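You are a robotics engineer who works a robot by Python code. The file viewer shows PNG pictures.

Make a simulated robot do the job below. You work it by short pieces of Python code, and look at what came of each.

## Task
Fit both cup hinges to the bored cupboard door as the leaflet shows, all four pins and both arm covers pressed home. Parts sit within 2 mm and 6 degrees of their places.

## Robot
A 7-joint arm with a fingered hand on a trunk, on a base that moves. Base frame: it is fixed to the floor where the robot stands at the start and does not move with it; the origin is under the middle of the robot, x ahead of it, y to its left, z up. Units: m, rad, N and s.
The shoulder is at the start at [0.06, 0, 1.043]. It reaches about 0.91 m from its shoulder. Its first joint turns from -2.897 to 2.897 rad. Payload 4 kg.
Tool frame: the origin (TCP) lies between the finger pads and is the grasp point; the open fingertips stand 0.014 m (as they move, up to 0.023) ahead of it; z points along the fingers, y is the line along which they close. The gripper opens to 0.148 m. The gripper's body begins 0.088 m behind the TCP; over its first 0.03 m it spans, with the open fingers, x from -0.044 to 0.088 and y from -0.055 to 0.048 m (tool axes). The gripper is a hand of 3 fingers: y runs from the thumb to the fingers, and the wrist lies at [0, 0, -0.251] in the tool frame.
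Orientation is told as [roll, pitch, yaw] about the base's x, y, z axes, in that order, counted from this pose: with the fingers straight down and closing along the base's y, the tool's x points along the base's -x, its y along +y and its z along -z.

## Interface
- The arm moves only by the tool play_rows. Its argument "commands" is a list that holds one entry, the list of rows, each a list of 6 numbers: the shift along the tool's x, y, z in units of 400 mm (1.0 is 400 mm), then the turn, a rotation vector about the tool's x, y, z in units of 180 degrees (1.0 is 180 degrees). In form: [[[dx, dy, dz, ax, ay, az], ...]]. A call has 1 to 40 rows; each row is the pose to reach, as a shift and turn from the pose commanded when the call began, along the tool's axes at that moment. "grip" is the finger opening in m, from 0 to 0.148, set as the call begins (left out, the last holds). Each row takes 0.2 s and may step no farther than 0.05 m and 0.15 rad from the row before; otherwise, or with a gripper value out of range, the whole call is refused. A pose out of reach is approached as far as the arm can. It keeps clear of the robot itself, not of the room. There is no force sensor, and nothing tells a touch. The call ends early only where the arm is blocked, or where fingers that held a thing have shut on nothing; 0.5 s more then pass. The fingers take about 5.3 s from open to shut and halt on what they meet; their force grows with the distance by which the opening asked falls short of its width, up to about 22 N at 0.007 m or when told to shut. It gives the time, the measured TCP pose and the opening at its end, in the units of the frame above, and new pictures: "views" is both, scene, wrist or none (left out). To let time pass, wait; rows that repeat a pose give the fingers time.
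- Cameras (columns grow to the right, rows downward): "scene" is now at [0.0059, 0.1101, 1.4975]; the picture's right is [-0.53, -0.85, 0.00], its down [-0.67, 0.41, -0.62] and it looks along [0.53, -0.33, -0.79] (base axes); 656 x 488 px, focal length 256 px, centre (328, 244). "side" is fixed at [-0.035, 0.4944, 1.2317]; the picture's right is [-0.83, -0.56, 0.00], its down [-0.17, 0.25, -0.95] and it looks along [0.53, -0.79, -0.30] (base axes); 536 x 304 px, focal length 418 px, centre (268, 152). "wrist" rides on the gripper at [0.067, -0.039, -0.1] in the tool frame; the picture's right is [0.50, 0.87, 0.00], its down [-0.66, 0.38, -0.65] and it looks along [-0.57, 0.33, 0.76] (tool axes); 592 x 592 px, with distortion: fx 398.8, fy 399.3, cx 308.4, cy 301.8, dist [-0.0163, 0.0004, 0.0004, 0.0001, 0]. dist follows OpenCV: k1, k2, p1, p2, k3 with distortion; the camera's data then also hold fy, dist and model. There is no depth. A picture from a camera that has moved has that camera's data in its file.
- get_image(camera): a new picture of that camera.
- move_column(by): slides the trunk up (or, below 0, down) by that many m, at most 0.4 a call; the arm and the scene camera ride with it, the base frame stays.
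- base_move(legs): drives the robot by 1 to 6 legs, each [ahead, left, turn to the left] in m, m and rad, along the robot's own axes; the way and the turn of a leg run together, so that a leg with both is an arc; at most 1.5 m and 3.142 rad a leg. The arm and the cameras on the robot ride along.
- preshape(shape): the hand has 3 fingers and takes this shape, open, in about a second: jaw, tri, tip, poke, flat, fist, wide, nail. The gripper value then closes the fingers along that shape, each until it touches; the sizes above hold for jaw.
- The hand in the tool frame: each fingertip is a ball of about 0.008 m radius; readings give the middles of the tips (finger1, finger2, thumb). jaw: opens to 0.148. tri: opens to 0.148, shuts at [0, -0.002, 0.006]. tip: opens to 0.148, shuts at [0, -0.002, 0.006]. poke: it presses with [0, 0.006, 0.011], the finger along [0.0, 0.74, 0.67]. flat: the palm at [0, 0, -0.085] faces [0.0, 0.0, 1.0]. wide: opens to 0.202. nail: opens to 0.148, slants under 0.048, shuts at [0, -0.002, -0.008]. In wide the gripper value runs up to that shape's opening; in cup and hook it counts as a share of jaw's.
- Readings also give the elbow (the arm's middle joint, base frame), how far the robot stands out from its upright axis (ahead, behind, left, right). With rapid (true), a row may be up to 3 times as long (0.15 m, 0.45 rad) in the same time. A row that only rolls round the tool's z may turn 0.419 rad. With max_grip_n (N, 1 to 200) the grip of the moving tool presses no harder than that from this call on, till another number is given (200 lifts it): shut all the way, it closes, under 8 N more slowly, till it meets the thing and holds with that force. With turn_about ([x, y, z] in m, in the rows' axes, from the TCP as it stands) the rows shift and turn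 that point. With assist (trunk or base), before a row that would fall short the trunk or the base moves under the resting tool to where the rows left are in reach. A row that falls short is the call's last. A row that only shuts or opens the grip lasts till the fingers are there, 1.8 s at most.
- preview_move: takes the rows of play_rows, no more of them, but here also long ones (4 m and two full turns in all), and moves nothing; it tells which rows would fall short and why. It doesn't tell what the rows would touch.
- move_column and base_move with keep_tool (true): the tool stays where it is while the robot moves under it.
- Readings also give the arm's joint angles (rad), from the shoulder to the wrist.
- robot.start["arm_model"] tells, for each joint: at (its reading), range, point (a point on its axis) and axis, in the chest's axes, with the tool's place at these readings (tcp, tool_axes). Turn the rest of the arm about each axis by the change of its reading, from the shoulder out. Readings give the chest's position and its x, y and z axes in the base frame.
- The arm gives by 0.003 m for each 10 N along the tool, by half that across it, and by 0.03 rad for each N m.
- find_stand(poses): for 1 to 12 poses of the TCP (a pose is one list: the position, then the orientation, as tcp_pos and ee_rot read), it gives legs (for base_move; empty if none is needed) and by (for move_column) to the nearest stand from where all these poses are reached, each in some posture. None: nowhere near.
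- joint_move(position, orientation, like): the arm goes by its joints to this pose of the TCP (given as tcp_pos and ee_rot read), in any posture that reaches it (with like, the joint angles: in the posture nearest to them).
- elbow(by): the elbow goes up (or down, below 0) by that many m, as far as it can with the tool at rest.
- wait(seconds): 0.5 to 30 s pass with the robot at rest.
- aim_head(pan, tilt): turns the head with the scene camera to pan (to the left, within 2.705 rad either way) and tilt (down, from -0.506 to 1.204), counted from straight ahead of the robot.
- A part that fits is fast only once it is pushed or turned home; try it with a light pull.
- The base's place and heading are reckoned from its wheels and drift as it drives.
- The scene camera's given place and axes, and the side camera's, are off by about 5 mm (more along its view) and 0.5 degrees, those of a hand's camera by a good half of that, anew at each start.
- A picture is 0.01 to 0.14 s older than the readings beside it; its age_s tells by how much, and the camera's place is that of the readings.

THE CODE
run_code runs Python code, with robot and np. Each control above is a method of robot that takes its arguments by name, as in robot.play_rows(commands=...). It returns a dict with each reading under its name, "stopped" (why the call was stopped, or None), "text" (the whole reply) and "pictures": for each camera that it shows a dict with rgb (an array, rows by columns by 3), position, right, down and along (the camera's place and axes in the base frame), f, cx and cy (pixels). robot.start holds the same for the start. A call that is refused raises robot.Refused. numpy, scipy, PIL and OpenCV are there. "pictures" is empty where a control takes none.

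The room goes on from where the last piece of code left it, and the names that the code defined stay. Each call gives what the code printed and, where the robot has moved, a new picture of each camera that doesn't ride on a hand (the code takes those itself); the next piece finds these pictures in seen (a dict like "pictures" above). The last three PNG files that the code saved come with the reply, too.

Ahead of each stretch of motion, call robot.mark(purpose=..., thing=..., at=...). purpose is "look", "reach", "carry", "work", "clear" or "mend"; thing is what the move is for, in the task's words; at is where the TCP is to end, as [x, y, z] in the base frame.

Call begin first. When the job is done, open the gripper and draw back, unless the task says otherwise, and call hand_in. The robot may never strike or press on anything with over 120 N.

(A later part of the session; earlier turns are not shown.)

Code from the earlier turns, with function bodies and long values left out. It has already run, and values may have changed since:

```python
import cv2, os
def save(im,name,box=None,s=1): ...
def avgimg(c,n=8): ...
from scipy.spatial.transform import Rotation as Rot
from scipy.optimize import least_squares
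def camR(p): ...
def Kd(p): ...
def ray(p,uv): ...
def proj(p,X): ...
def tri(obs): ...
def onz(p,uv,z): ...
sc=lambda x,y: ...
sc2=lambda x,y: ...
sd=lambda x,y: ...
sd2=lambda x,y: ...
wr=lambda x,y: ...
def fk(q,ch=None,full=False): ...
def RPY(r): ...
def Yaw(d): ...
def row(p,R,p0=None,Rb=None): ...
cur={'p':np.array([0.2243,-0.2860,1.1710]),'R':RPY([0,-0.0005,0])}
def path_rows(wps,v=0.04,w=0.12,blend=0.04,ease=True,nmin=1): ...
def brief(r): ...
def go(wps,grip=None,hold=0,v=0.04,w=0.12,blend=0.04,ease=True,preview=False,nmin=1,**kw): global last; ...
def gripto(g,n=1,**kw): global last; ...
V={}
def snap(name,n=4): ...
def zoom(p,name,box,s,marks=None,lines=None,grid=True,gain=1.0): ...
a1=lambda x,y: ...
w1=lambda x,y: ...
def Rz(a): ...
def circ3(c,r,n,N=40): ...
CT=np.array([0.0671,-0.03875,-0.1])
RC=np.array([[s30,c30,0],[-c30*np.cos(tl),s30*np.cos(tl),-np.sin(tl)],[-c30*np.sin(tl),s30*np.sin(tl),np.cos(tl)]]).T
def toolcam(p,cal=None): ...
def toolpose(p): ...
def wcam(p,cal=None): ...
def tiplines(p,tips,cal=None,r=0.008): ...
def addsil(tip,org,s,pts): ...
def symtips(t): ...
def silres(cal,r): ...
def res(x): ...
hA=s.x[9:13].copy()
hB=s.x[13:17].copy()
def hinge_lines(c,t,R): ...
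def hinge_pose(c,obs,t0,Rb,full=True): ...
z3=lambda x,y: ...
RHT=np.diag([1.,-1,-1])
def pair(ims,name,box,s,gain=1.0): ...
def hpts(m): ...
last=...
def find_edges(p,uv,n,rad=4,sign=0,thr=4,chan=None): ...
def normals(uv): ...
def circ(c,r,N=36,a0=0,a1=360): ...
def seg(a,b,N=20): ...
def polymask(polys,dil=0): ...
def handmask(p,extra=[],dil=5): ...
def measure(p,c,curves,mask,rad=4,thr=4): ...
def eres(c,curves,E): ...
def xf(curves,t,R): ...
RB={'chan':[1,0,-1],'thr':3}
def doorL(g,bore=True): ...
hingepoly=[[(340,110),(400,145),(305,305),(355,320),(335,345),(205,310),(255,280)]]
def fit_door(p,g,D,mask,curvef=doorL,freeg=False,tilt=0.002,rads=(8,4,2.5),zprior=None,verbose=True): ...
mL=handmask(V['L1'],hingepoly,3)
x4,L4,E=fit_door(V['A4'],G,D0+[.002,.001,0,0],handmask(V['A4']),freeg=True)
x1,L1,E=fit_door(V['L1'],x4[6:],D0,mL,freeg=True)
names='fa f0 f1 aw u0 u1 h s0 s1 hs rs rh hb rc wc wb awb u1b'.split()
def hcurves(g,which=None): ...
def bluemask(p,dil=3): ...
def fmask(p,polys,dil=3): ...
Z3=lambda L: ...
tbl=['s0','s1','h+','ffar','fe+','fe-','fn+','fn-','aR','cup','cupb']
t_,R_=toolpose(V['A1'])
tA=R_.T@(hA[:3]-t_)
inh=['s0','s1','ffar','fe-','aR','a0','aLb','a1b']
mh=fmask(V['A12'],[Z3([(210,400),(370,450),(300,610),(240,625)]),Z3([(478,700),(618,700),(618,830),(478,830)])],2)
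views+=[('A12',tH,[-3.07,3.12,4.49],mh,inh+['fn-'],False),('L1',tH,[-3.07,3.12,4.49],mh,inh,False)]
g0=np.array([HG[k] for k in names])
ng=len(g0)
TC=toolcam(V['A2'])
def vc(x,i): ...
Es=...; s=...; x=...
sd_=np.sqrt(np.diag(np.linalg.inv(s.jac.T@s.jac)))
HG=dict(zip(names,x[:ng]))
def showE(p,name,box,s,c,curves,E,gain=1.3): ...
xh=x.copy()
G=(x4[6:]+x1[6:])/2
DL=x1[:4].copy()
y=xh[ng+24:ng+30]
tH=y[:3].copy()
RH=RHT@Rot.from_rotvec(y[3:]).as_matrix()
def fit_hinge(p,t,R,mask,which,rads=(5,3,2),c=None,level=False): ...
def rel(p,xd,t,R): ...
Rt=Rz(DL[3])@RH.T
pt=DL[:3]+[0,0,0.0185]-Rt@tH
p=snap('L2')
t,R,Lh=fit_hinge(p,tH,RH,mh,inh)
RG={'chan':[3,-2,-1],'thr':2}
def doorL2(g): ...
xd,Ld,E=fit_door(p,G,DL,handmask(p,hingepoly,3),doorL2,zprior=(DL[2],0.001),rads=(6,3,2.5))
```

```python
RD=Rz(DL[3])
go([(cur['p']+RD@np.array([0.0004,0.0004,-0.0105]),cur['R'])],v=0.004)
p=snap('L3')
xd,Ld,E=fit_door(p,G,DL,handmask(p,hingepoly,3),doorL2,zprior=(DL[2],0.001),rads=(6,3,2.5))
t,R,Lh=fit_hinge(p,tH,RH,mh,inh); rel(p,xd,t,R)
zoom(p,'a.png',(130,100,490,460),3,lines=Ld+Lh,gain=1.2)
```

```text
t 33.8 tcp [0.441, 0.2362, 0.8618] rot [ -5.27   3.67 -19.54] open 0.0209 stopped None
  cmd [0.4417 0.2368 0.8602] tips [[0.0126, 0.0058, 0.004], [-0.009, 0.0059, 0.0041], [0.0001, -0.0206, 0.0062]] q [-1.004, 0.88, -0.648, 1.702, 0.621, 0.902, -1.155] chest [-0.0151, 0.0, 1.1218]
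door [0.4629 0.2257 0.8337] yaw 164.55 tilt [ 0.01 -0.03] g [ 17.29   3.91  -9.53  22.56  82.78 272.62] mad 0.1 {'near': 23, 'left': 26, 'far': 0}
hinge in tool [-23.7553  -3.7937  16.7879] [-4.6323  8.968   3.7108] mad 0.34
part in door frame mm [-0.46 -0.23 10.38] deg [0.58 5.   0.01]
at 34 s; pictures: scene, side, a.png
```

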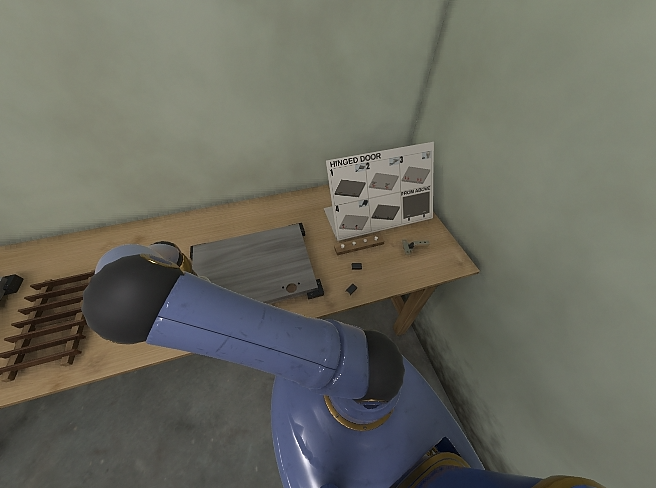

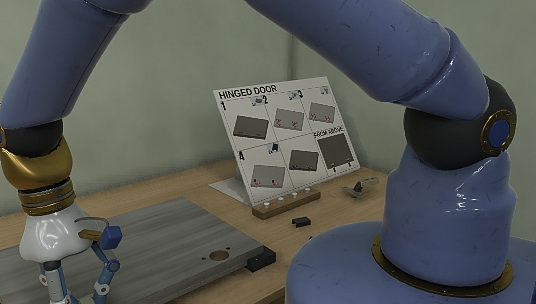

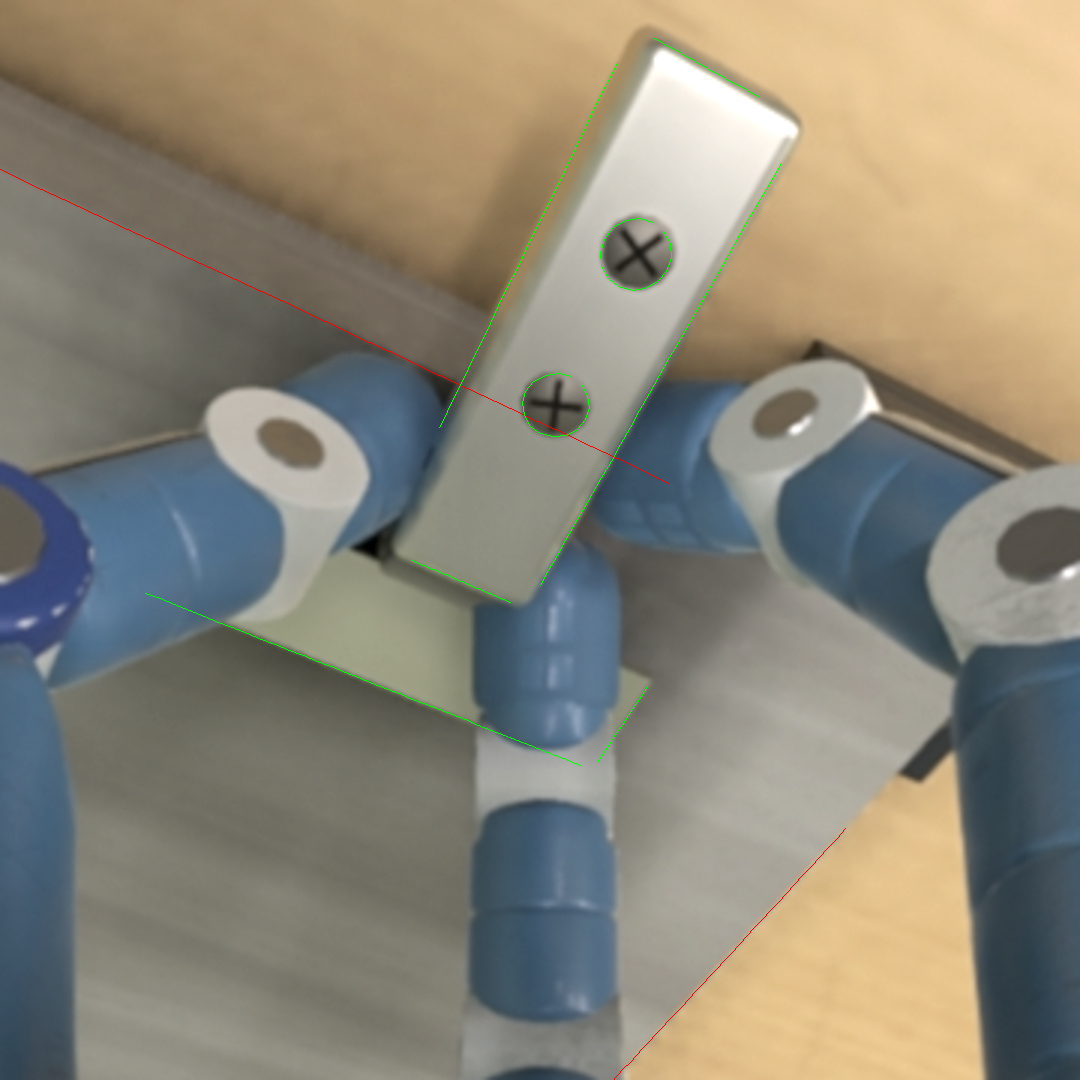

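```python
t2,R2,Lh=fit_hinge(p,t,R,mh,['s0','s1','ffar','fe-','fn-','aR','a0'],rads=(2,2)); e,a=rel(p,xd,t2,R2)
for n in ['L1','L2','L3']:
    q=V[n]; tt,Rt_=toolpose(q); f_,Rf=fk(q['r']['joint angles'],np.array([-0.0148,0,1.1218]))
    print(n,'cam',tt,'tcp',q['r']['tcp_pos'],'fk',f_,'cmd',q['cmd'][0], np.degrees(Rot.from_matrix(Rt_@q['cmd'][1].T).as_rotvec()))
t1_,R1_,_=fit_hinge(V['L2'],tH,RH,mh,['s0','s1','ffar','fe-','fn-','aR','a0'],rads=(2,2))
zoom(p,'a.png',(195,95,415,365),4,lines=Lh,gain=1.1)
zoom(V['L2'],'b.png',(195,95,415,365),4,gain=1.1)
```

```text
hinge in tool [-22.6539  -4.4975  15.5025] [-4.7103  8.4439  3.5408] mad 0.22
part in door frame mm [ 0.59  0.28 11.79] deg [ 0.49  4.48 -0.19]
L1 cam [0.4876 0.1665 0.8955] tcp [0.4882, 0.166, 0.8953] fk [0.4867 0.1657 0.895 ] cmd [0.585 0.165 0.895] [-0.1883  0.1196 -0.0177]
L2 cam [0.4429 0.2368 0.8712] tcp [0.4445, 0.2361, 0.8709] fk [0.443  0.2375 0.8711] cmd [0.4422 0.2371 0.8707] [-0.3386  0.2272 -0.0416]
L3 cam [0.4439 0.2383 0.862 ] tcp [0.441, 0.2362, 0.8618] fk [0.4418 0.2364 0.8611] cmd [0.4417 0.2368 0.8602] [-0.3438  0.0621 -0.1106]
hinge in tool [-22.7982  -3.7992  17.5866] [-5.0569  4.1226  4.0279] mad 0.11
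at 34 s; pictures: a.png, b.png
```

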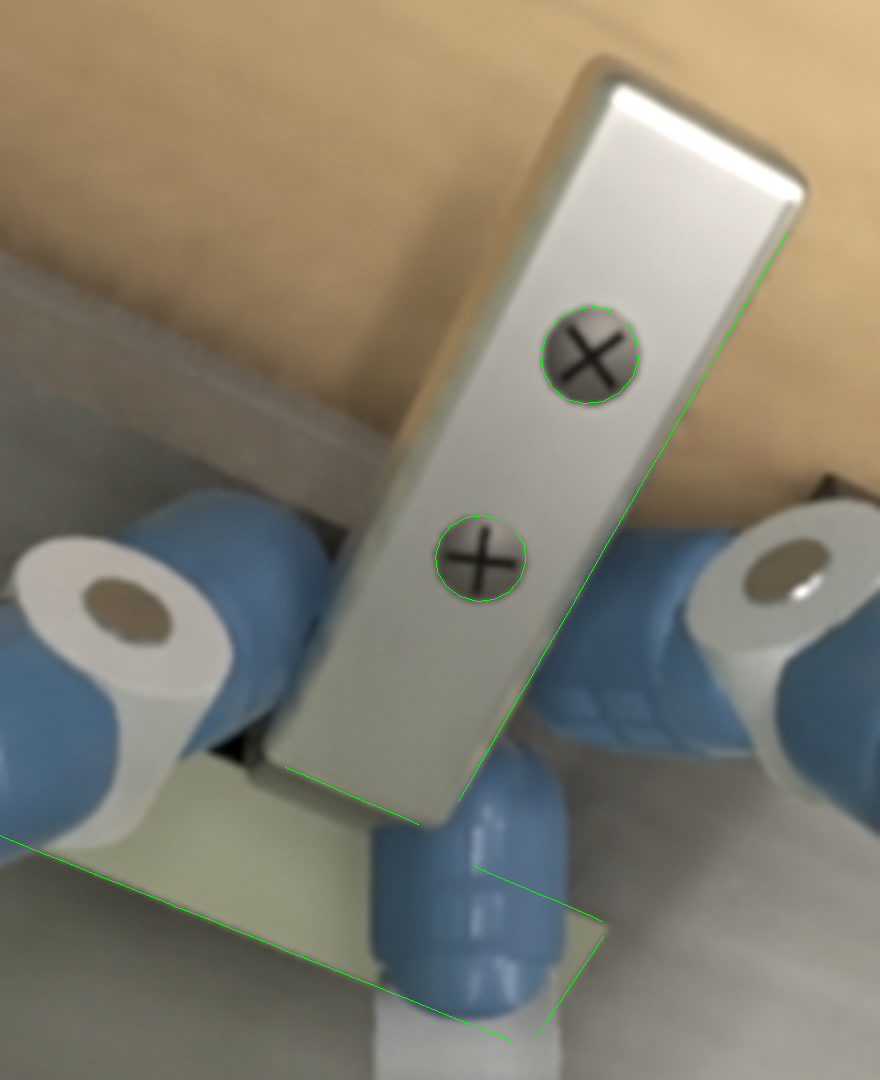

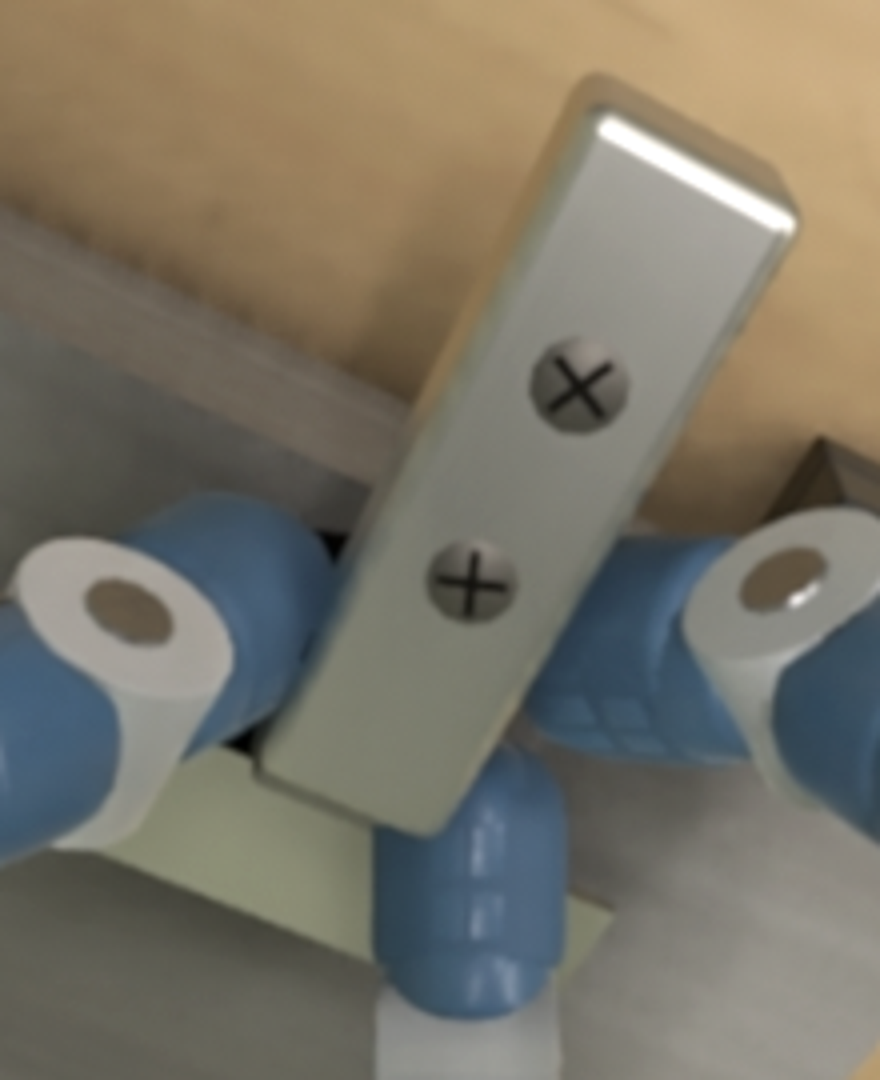

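```python
CH=np.array([-0.0148,0,1.1218])
def toolpose_cam(p):
    Rt=camR(p)@RC.T; return np.array(p['position'])-Rt@CT,Rt
def toolpose(p):
    t,Rt=toolpose_cam(p)
    if 'r' in p and abs(p['r']['chest position'][0]-CH[0])<0.01:
        ch=CH.copy()
        if abs(p['r']['chest position'][2]-CH[2])>0.003: ch[2]=p['r']['chest position'][2]
        f_,Rf=fk(p['r']['joint angles'],ch)
        t=0.6*f_+0.2*t+0.2*np.array(p['r']['tcp_pos'])
        Rt=Rot.from_matrix([Rf,Rt,RPY(p['r']['ee_rot'])]).mean([1,2,1]).as_matrix()
    return t,Rt
def about(pivot,rv,shift=(0,0,0),p0=None,Rb=None):
    p0=cur['p'] if p0 is None else p0; Rb=cur['R'] if Rb is None else Rb
    Q=Rot.from_rotvec(rv).as_matrix(); return pivot+Q@(p0-pivot)+np.array(shift),Q@Rb
x1,_,_=fit_door(V['L1'],G,DL,mL); DL=x1[:4].copy(); DL[3]=np.radians(164.75); RD=Rz(DL[3])
p1=cur['p']+RD@np.array([0.0014,0,0])
p2,R2_=about(DL[:3]+RD@np.array([0.017,0,-0.002]),RD@np.radians([-0.3,-4.3,0]),[0,0,-0.002],p1)
go([(p1,cur['R']),(p2,R2_)],v=0.0015,w=0.03,blend=0,ease=False)
inh2=['s0','s1','ffar','fe-','fn-','aR','a0']
p=snap('L4')
xd,Ld,E=fit_door(p,G,DL,handmask(p,hingepoly,3),doorL2,zprior=(DL[2],0.001),rads=(6,3,2.5))
t,R,Lh=fit_hinge(p,t2,R2,mh,inh2,rads=(7,4,2)); rel(p,xd,t,R)
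zoom(p,'a.png',(130,100,490,460),3,lines=Ld+Lh,gain=1.2)
```

```text
door [0.4602 0.2243 0.8334] yaw 164.89 tilt [0.04 0.18] g [ 17.29   3.91  -9.53  22.56  82.78 272.62] mad 0.08 {'near': 27, 'nearJ': 4, 'left': 23, 'far': 11, 'b': 48, 'h1': 6, 'h2': 16}
t 35.1 tcp [0.4425, 0.2361, 0.8586] rot [ -5.04   8.14 -19.37] open 0.0207 stopped None
  cmd [0.4424 0.2365 0.8585] tips [[0.0126, 0.0058, 0.004], [-0.009, 0.0059, 0.0041], [0.0001, -0.0206, 0.0062]] q [-0.937, 0.901, -0.613, 1.649, 0.632, 0.976, -1.187] chest [-0.0147, 0.0002, 1.1217]
door [0.4608 0.2242 0.8334] yaw 164.72 tilt [-0.01  0.02] g [ 17.29   3.91  -9.53  22.56  82.78 272.62] mad 0.06 {'near': 22, 'left': 26, 'far': 0}
hinge in tool [-22.5201  -4.3859  16.0711] [-4.7323  6.8837  3.7188] mad 0.11
part in door frame mm [0.91 0.86 6.45] deg [-0.04 -1.35 -0.14]
at 35 s; pictures: scene, side, a.png
```

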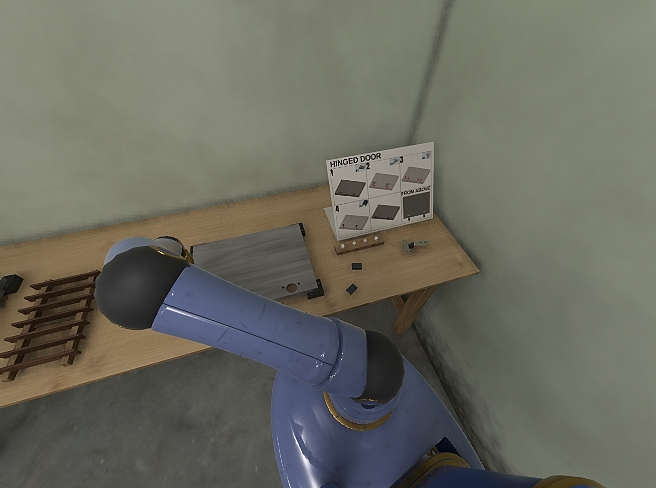

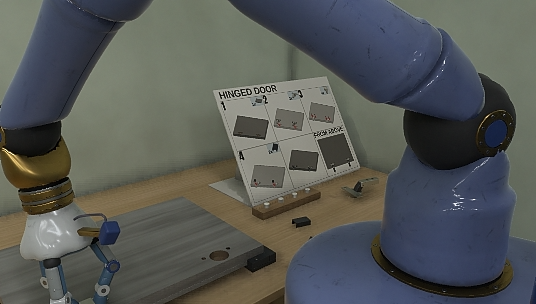

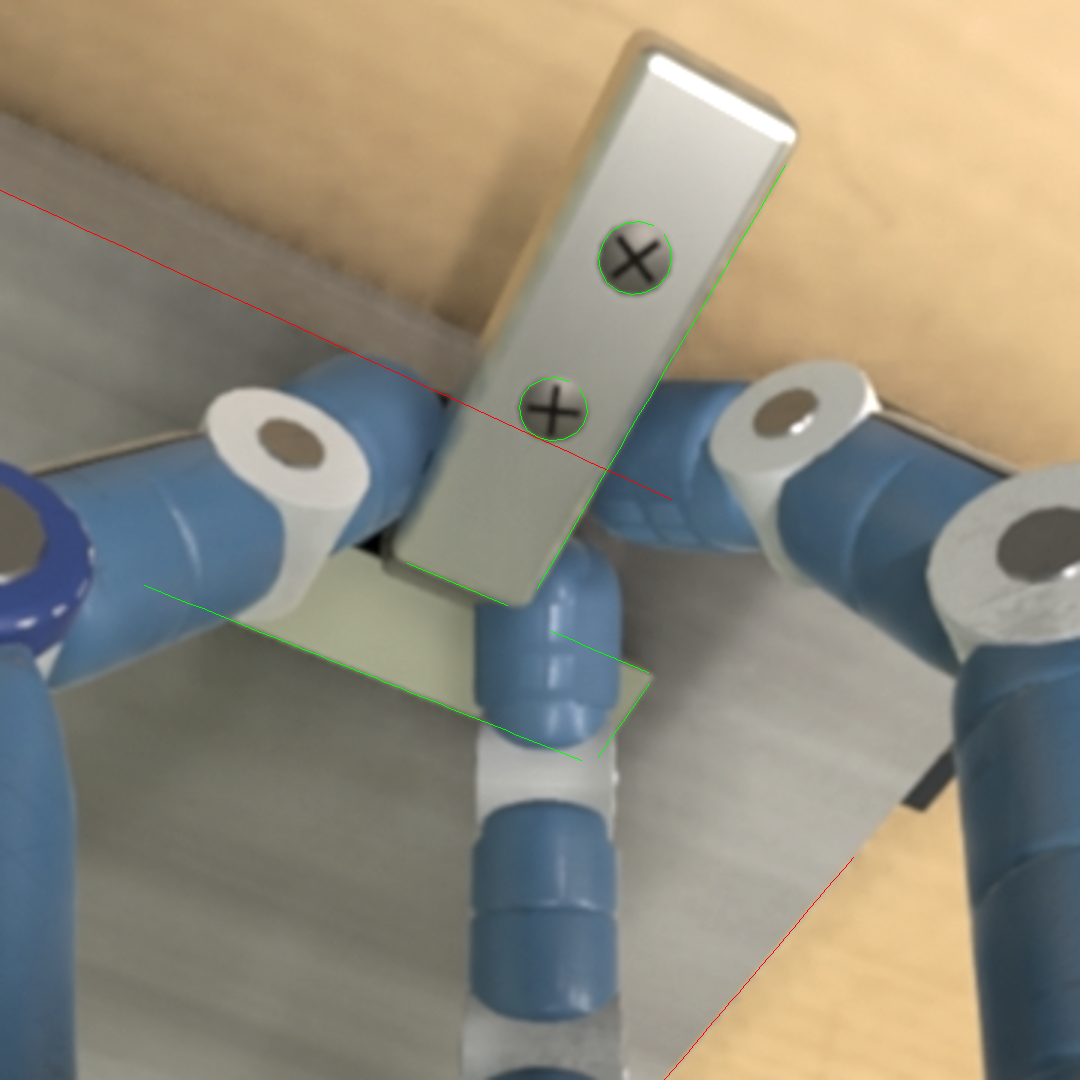

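```python
p2,R2_=about(DL[:3],RD@np.radians([0,0.7,0.1]),RD@np.array([-0.0003,-0.0002,-0.0052]))
robot.mark(purpose="work",thing="cup hinge into the left bore",at=list(map(float,p2)))
go([(p2,R2_)],v=0.002,ease=False)
p=snap('L5')
xd,Ld,E=fit_door(p,G,DL,handmask(p,hingepoly,3),doorL2,zprior=(DL[2],0.001),rads=(6,3,2.5))
t,R,Lh=fit_hinge(p,t,R,mh,inh2,rads=(7,4,2)); rel(p,xd,t,R)
zoom(p,'a.png',(130,100,490,460),3,lines=Ld+Lh,gain=1.2)
```

```text
t 36.0 tcp [0.442, 0.2353, 0.8542] rot [ -5.1    7.62 -19.37] open 0.0216 stopped None
  cmd [0.4425 0.2366 0.8531] tips [[0.0126, 0.007, 0.0032], [-0.009, 0.0059, 0.0041], [0.0001, -0.0206, 0.0062]] q [-0.941, 0.906, -0.609, 1.656, 0.634, 0.958, -1.185] chest [-0.0147, 0.0, 1.1218]
door [0.4602 0.2239 0.8334] yaw 164.72 tilt [-0.  0.] g [ 17.29   3.91  -9.53  22.56  82.78 272.62] mad 0.08 {'near': 20, 'left': 26, 'far': 0}
hinge in tool [-22.8592  -4.0668  15.7714] [-4.7983  7.7655  3.7898] mad 0.17
part in door frame mm [0.33 0.18 2.42] deg [-0.01  0.03  0.03]
at 36 s; pictures: scene, side, a.png
```

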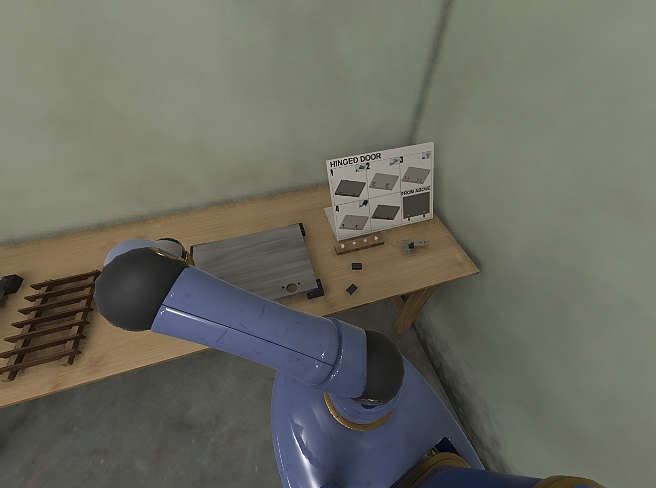

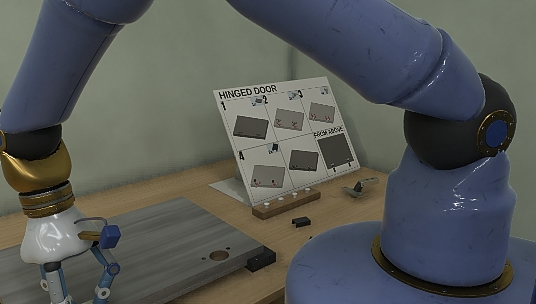

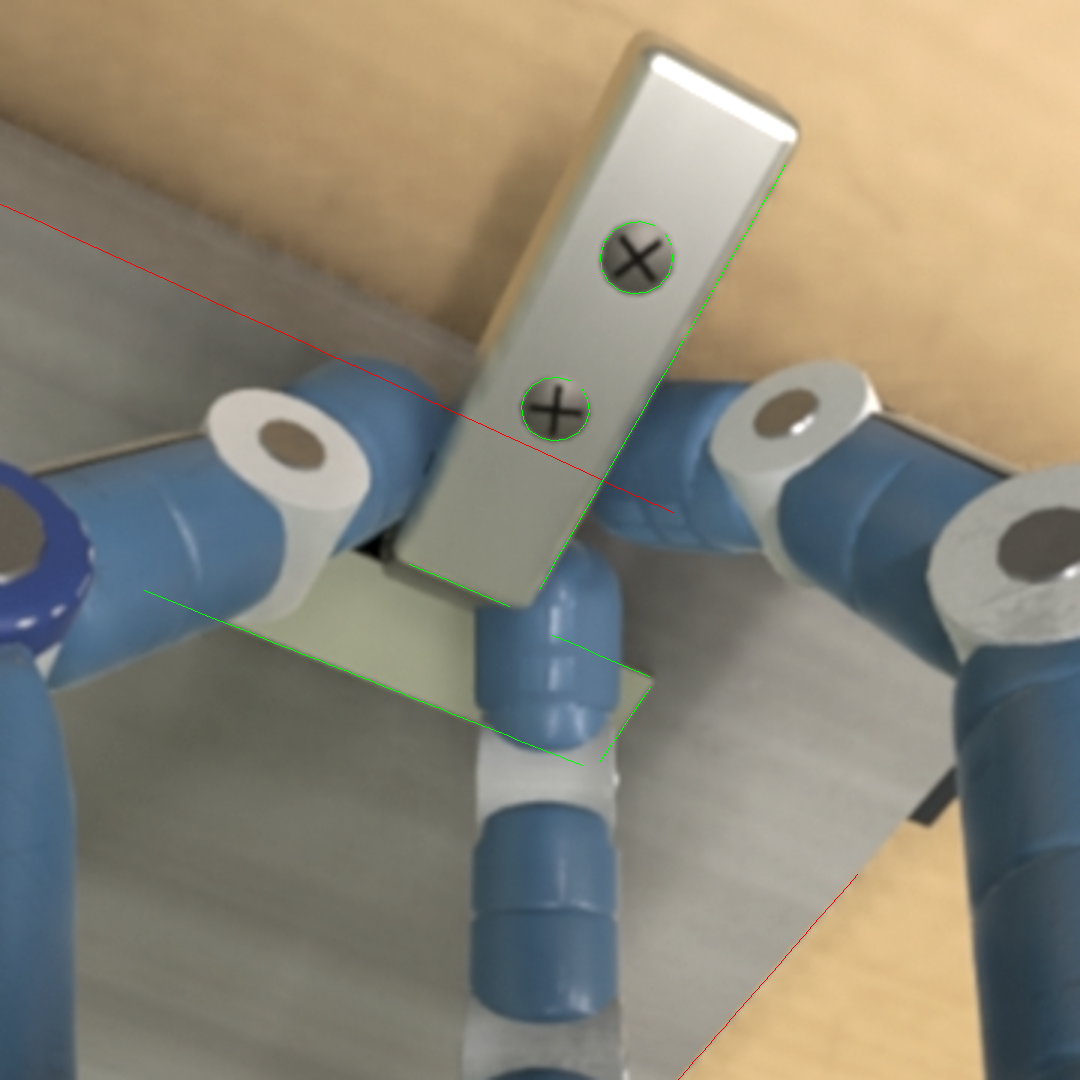

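```python
robot.mark(purpose="clear",thing="left cup hinge",at=[0.445,0.215,0.915])
gripto(0.045,1)
go([(cur['p']+[0,0,0.03],cur['R']),([0.445,0.215,0.915],Yaw(-15))],v=0.025,grip=0.052,blend=0.012)
p=snap('L6')
tt,Rt=toolpose(p)
t,R,Lh=fit_hinge(p,Rt.T@(DL[:3]+[0,0,0.002]-tt),Rt.T@RD,fmask(p,[]),['s0','s1','h+','h-','ffar','fe+','fe-','aR'],rads=(5,3,2))
xd,Ld,E=fit_door(p,G,DL,handmask(p,[],3),doorL2,zprior=(DL[2],0.001),rads=(6,3,2.5)); rel(p,xd,t,R)
zoom(p,'a.png',(0,0,592,592),1.8,lines=Ld+Lh,gain=1.2); zoom(p,'b.png',(230,90,430,290),5,gain=1.2)
```

```text
t 37.7 tcp [0.442, 0.2349, 0.8551] rot [ -4.98   7.51 -19.37] open 0.0468 stopped None
  cmd [0.4425 0.2366 0.8531] tips [[0.0261, 0.0154, 0.0048], [-0.024, 0.0135, 0.005], [-0.0002, -0.0316, 0.0058]] q [-0.942, 0.904, -0.609, 1.658, 0.634, 0.956, -1.187] chest [-0.0151, 0.0, 1.1218]
t 39.0 tcp [0.4436, 0.2148, 0.9157] rot [ -0.11   0.06 -15.13] open 0.0516 stopped None
  cmd [0.445 0.215 0.915] tips [[0.0284, 0.0175, 0.0063], [-0.0299, 0.0169, 0.0062], [-0.0004, -0.0338, 0.0061]] q [-1.019, 0.686, -0.688, 1.852, 0.583, 0.82, -1.281] chest [-0.0137, 0.0006, 1.1225]
hinge in tool [-14.4881  13.052   79.9215] [-0.0809  0.4546  0.0918] mad 0.17
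door [0.4633 0.2265 0.8278] yaw 164.91 tilt [ 0.03 -0.97] g [ 17.29   3.91  -9.53  22.56  82.78 272.62] mad 0.24 {'near': 40, 'left': 33, 'far': 7}
part in door frame mm [1.57 3.47 7.35] deg [ 0.28 -0.58  0.13]
at 39 s; pictures: scene, side, a.png, b.png
```

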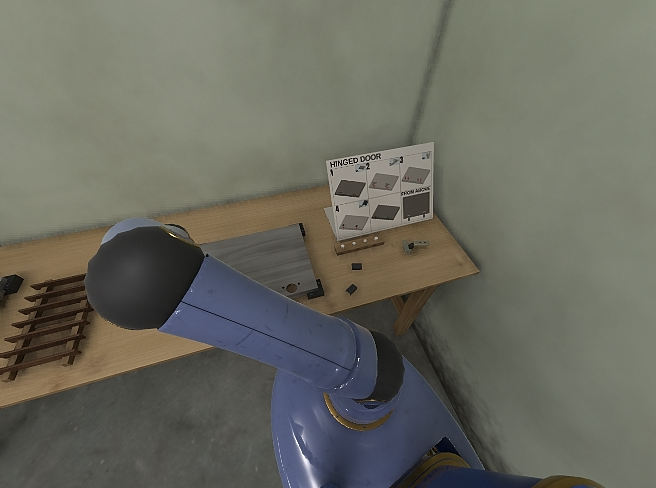

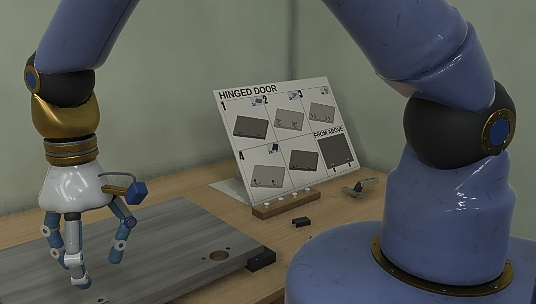

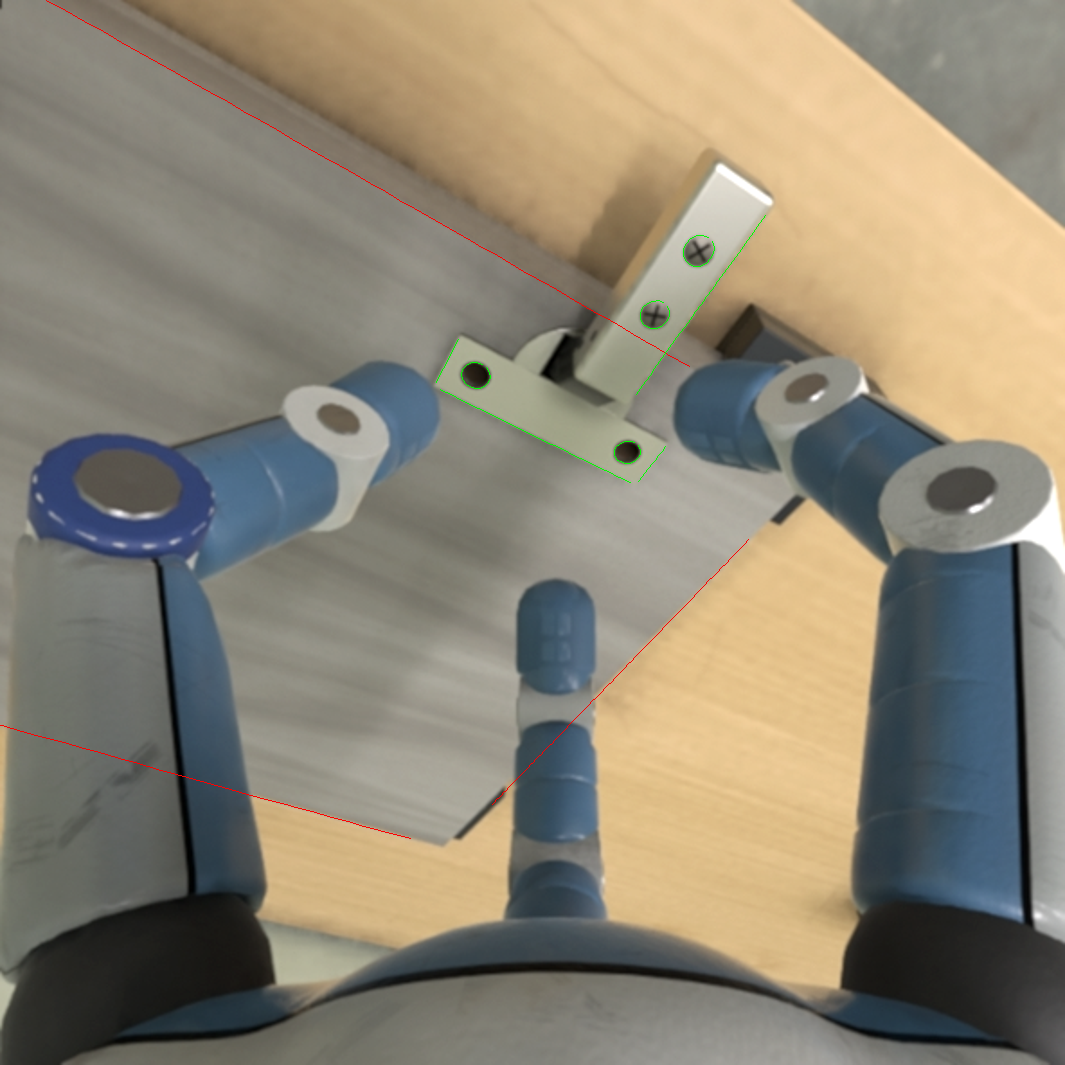

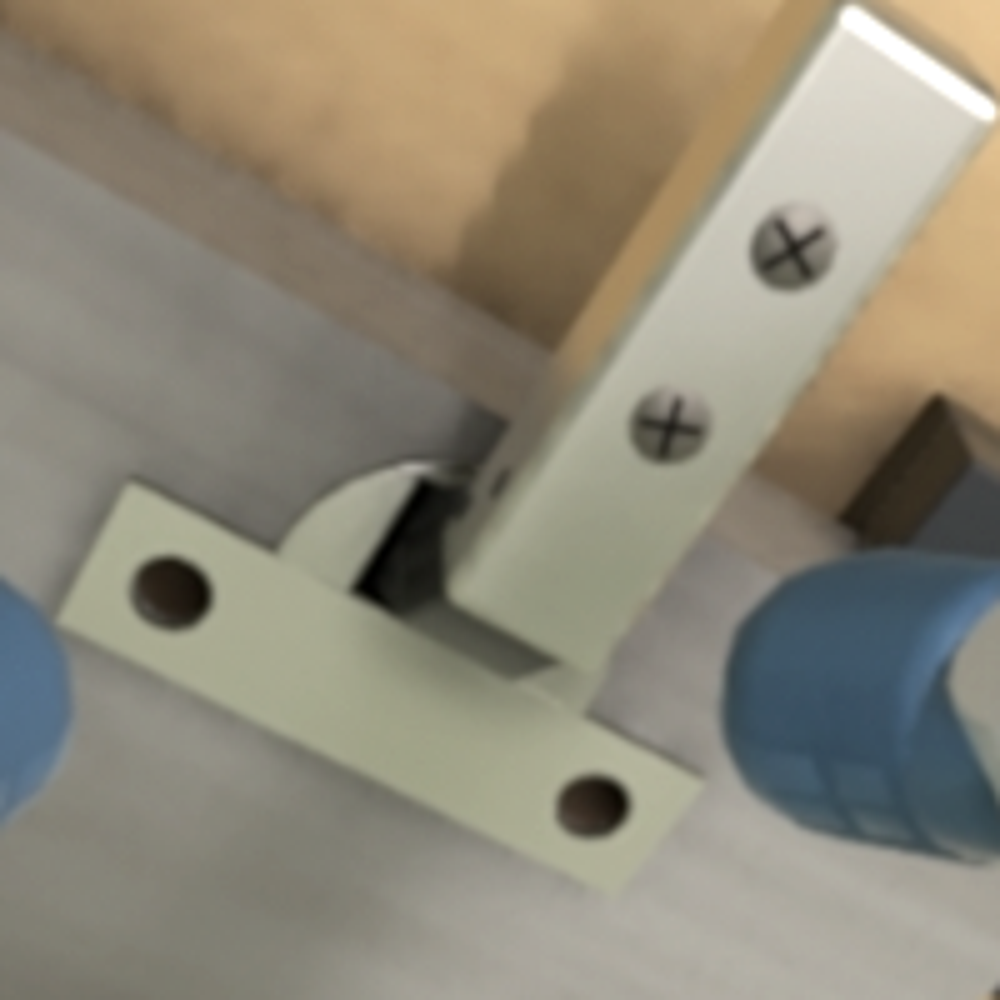

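```python
HLw=(tt+Rt@t,Rt@R); print(HLw[0],np.degrees(Rot.from_matrix(HLw[1]).as_euler('xyz')))
robot.mark(purpose="reach",thing="second cup hinge",at=[0.318,-0.476,0.834])
go([([0.405,-0.02,0.915],Yaw(12))],v=0.045)
p=snap('R1')
def doorR(g,bore=True):
    rb,rh,hu,ue,vl,uf=g
    C={'near':(seg([ue,0.025,0],[ue,-0.18,0],70),RG),'right':(seg([-0.03,vl,0],[-0.20,vl,0],70),{'thr':3})}
    if bore: C.update({'b':circ([0,0,0],rb,48),'h1':circ([hu,0.026,0],rh,16),'h2':circ([hu,-0.026,0],rh,16)})
    return C
DR=np.r_[DL[:3]+RD@np.array([0,0.2265,0]),DL[3]]
xr,Ld,E=fit_door(p,G,DR,handmask(p,[],3),doorR,freeg=True)
zoom(p,'a.png',(0,0,592,592),1.8,lines=Ld,gain=1.2)
```

```text
[0.4607 0.2236 0.8352] [  0.0028   0.3451 165.048 ]
t 41.1 tcp [0.4028, -0.0161, 0.9179] rot [-0.06  0.06 11.97] open 0.0516 stopped None
  cmd [ 0.405 -0.02   0.915] tips [[0.0284, 0.0175, 0.0063], [-0.0299, 0.0169, 0.0062], [-0.0004, -0.0338, 0.0061]] q [-0.508, 0.45, -0.635, 2.21, 0.461, 0.614, -2.243] chest [-0.0139, 0.0004, 1.1223]
door [0.399  0.0025 0.834 ] yaw 164.89 tilt [ 0.02 -0.02] g [ 17.26   3.86  -9.48  22.5   83.34 272.62] mad 0.08 {'near': 14, 'right': 56, 'b': 48, 'h1': 16, 'h2': 14}
at 41 s; pictures: scene, side, a.png
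```

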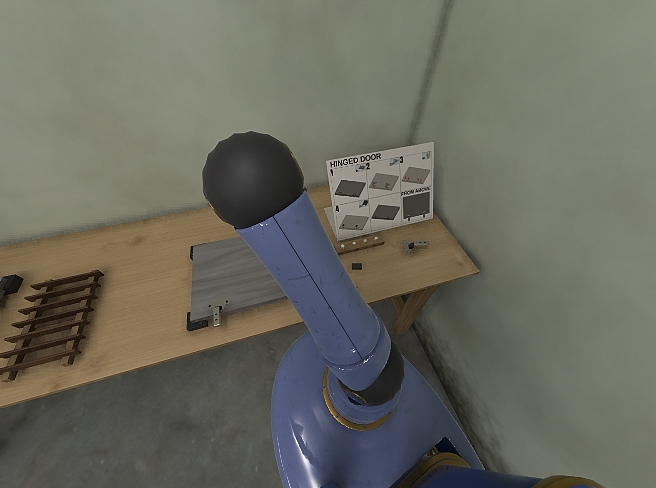

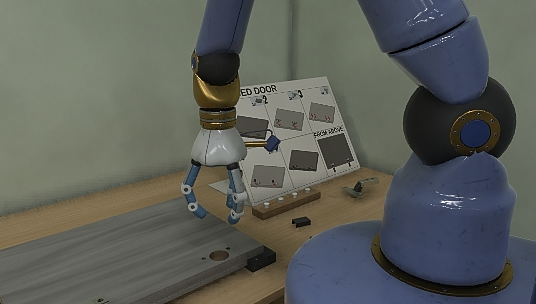

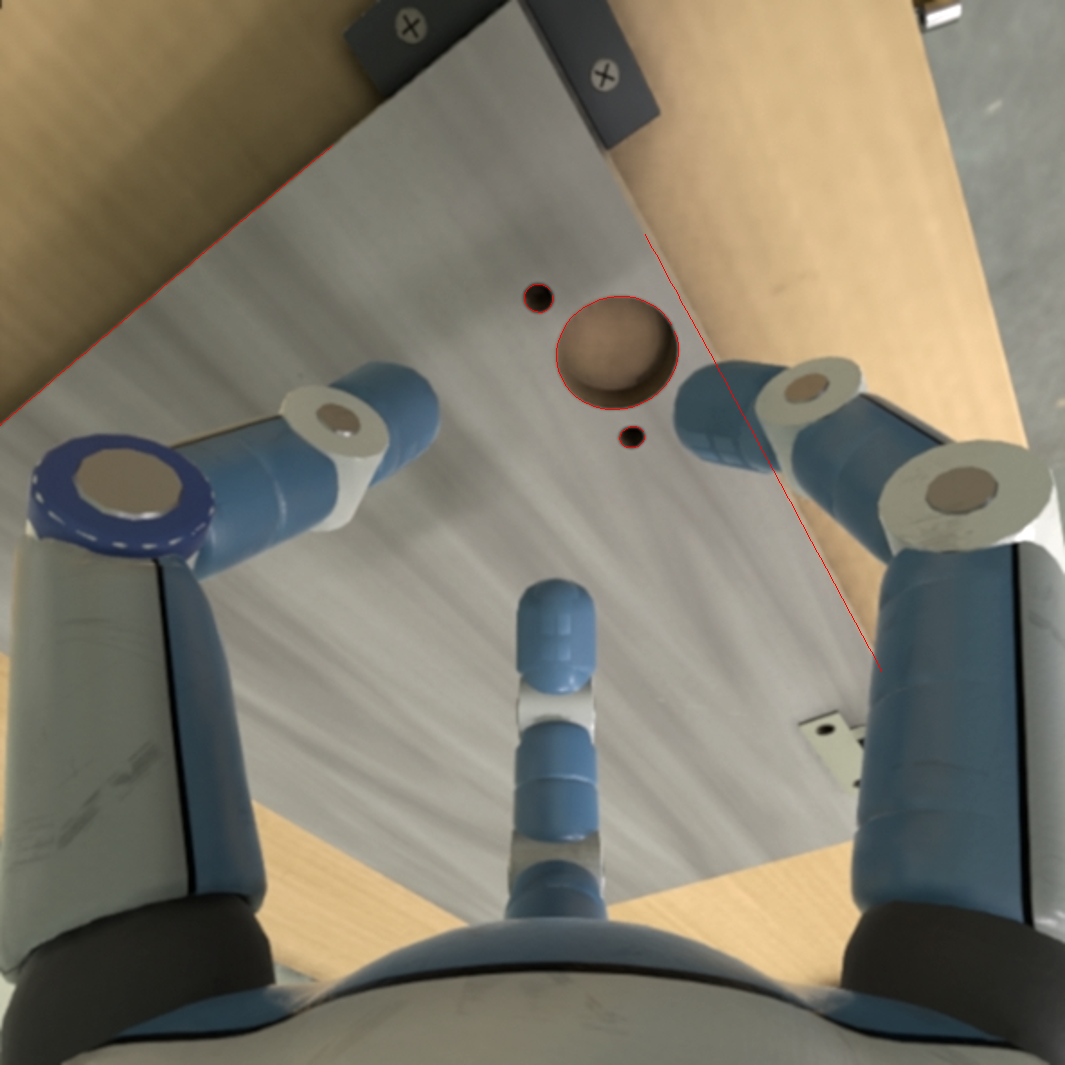

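```python
print(toolpose_cam(p)[0],fk(last['joint angles'])[0])
DR=np.r_[xr[:3],DL[3]]; GR=xr[6:].copy()
Rg=Yaw(np.degrees(hB[3])-180)
pg=hB[:3]+Rz(hB[3])@np.array([0.028,0,0.021])+Rg[:,1]*0.0065
go([(pg+[0.005,0.05,0.08],Yaw(55)),(pg+[0,0,0.04],Rg)],v=0.045,blend=0.04,grip=0.046)
p=snap('B1'); tt,Rt=toolpose(p)
t,R,Lh=fit_hinge(p,Rt.T@(hB[:3]-tt),Rt.T@Rz(hB[3]),fmask(p,[]),['s0','s1','h+','h-','ffar','fe+','fe-','aR'],rads=(9,5,3,2))
print(tt+Rt@t,np.degrees(Rot.from_matrix(Rt@R).as_euler('xyz')),toolpose_cam(p)[0],fk(last['joint angles'])[0])
zoom(p,'a.png',(0,0,592,592),1.8,lines=Lh,gain=1.2)
```

```text
[ 0.4041 -0.0167  0.9161] [ 0.4035 -0.0165  0.9158]
t 44.4 tcp [0.3177, -0.4755, 0.8733] rot [ 0.11  0.23 59.99] open 0.0465 stopped None
  cmd [ 0.3181 -0.476   0.874 ] tips [[0.0271, 0.0149, 0.0055], [-0.0271, 0.015, 0.0061], [0.0, -0.0307, 0.0057]] q [1.672, 1.241, 1.155, 1.421, -1.164, 1.239, -3.009] chest [-0.016, -0.0001, 1.1222]
hinge in tool [-28.1063  -6.5687  62.4017] [0.1647 0.9447 0.3054] mad 0.35
[ 0.3378 -0.454   0.8108] [   0.0388    0.6882 -119.7377] [ 0.3187 -0.4745  0.8728] [ 0.3184 -0.4748  0.8736]
at 44 s; pictures: scene, side, a.png
```

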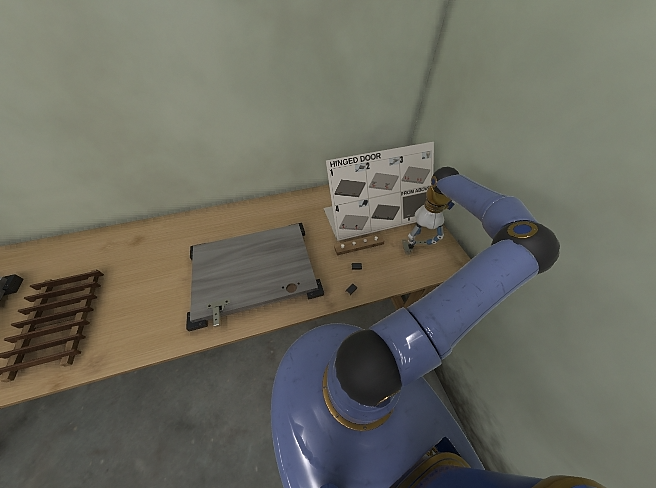

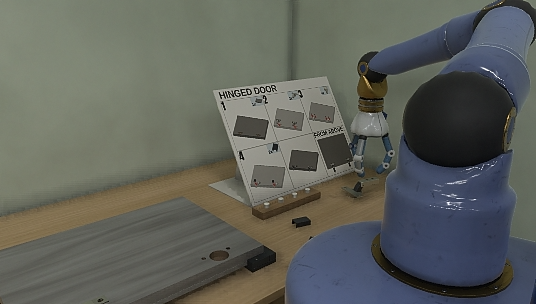

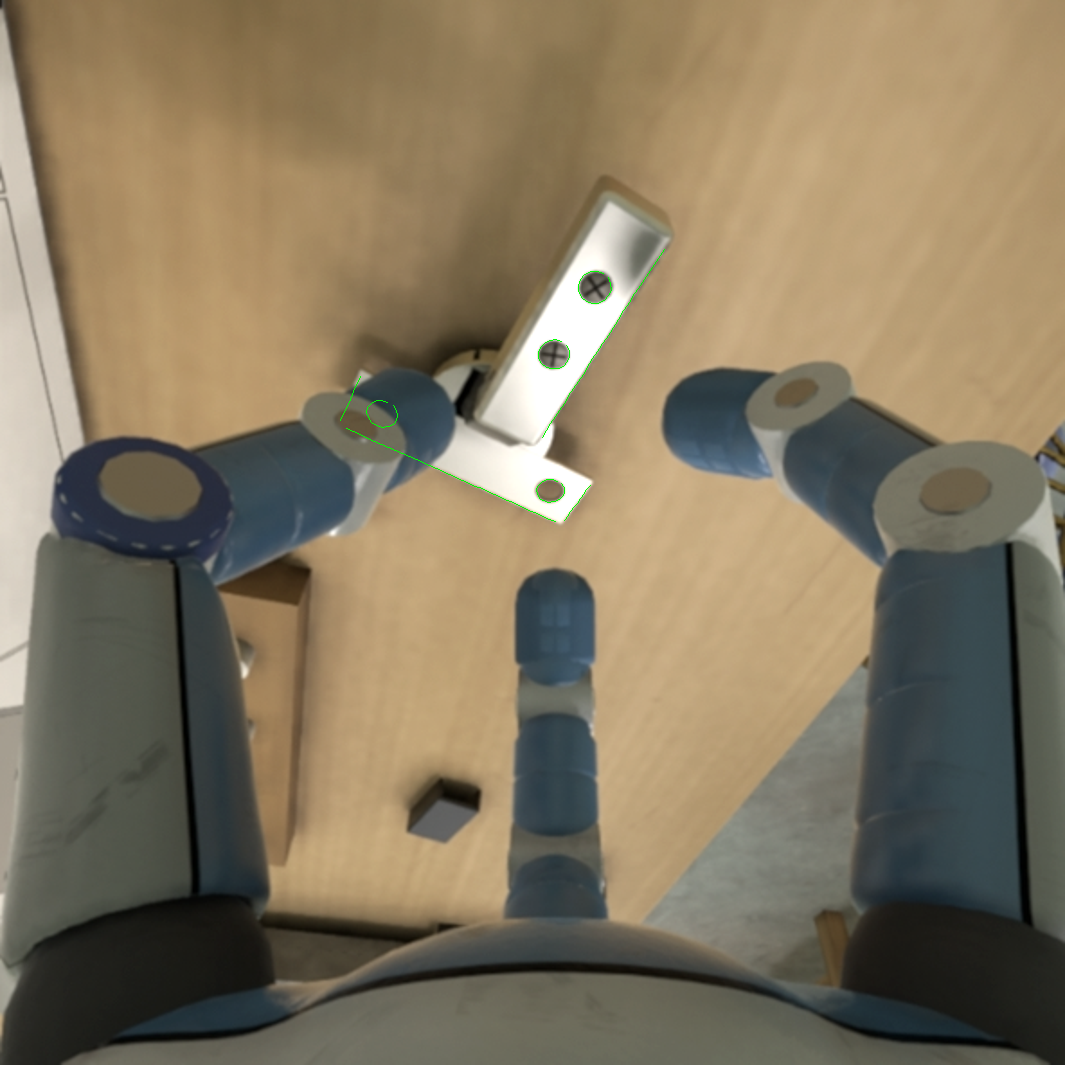

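```python
go([(cur['p']+cur['R']@np.array([0.0005,0,0.0412]),cur['R'])],v=0.02,grip=0.042)
gripto(0.0,4,max_grip_n=9)
p=snap('B2'); zoom(p,'a.png',(130,100,490,460),3)
if 0.017<last['opening']<0.027:
    robot.mark(purpose="carry",thing="second cup hinge to the right bore",at=[0.381,0.015,0.854])
    go([(cur['p']+[0,0.002,0.032],cur['R'])],v=0.01)
    p=snap('B3'); zoom(p,'b.png',(130,100,490,460),3)
```

```text
t 46.2 tcp [0.3178, -0.475, 0.8359] rot [ 0.11  0.23 59.99] open 0.0416 stopped None
  cmd [ 0.3178 -0.4764  0.8328] tips [[0.0252, 0.0154, 0.0068], [-0.0252, 0.0135, 0.0061], [0.0003, -0.0286, 0.0056]] q [1.653, 1.293, 1.101, 1.41, -1.196, 1.178, -3.004] chest [-0.016, -0.0002, 1.1222]
t 48.3 tcp [0.3178, -0.4751, 0.8358] rot [ 0.11  0.23 59.99] open 0.0223 stopped None
  cmd [ 0.3178 -0.4764  0.8328] tips [[0.0121, 0.0089, 0.0026], [-0.0121, 0.01, 0.0035], [0.0004, -0.0179, 0.0057]] q [1.653, 1.293, 1.101, 1.41, -1.196, 1.178, -3.004] chest [-0.016, -0.0002, 1.1222]
t 49.7 tcp [0.3161, -0.4752, 0.8676] rot [ 0.11  0.23 59.99] open 0.0225 stopped None
  cmd [ 0.3178 -0.4744  0.8648] tips [[0.0121, 0.0089, 0.0026], [-0.0132, 0.009, 0.004], [0.0004, -0.0179, 0.0057]] q [1.674, 1.25, 1.15, 1.426, -1.173, 1.229, -3.005] chest [-0.016, -0.0002, 1.1223]
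at 50 s; pictures: scene, side, a.png, b.png
```

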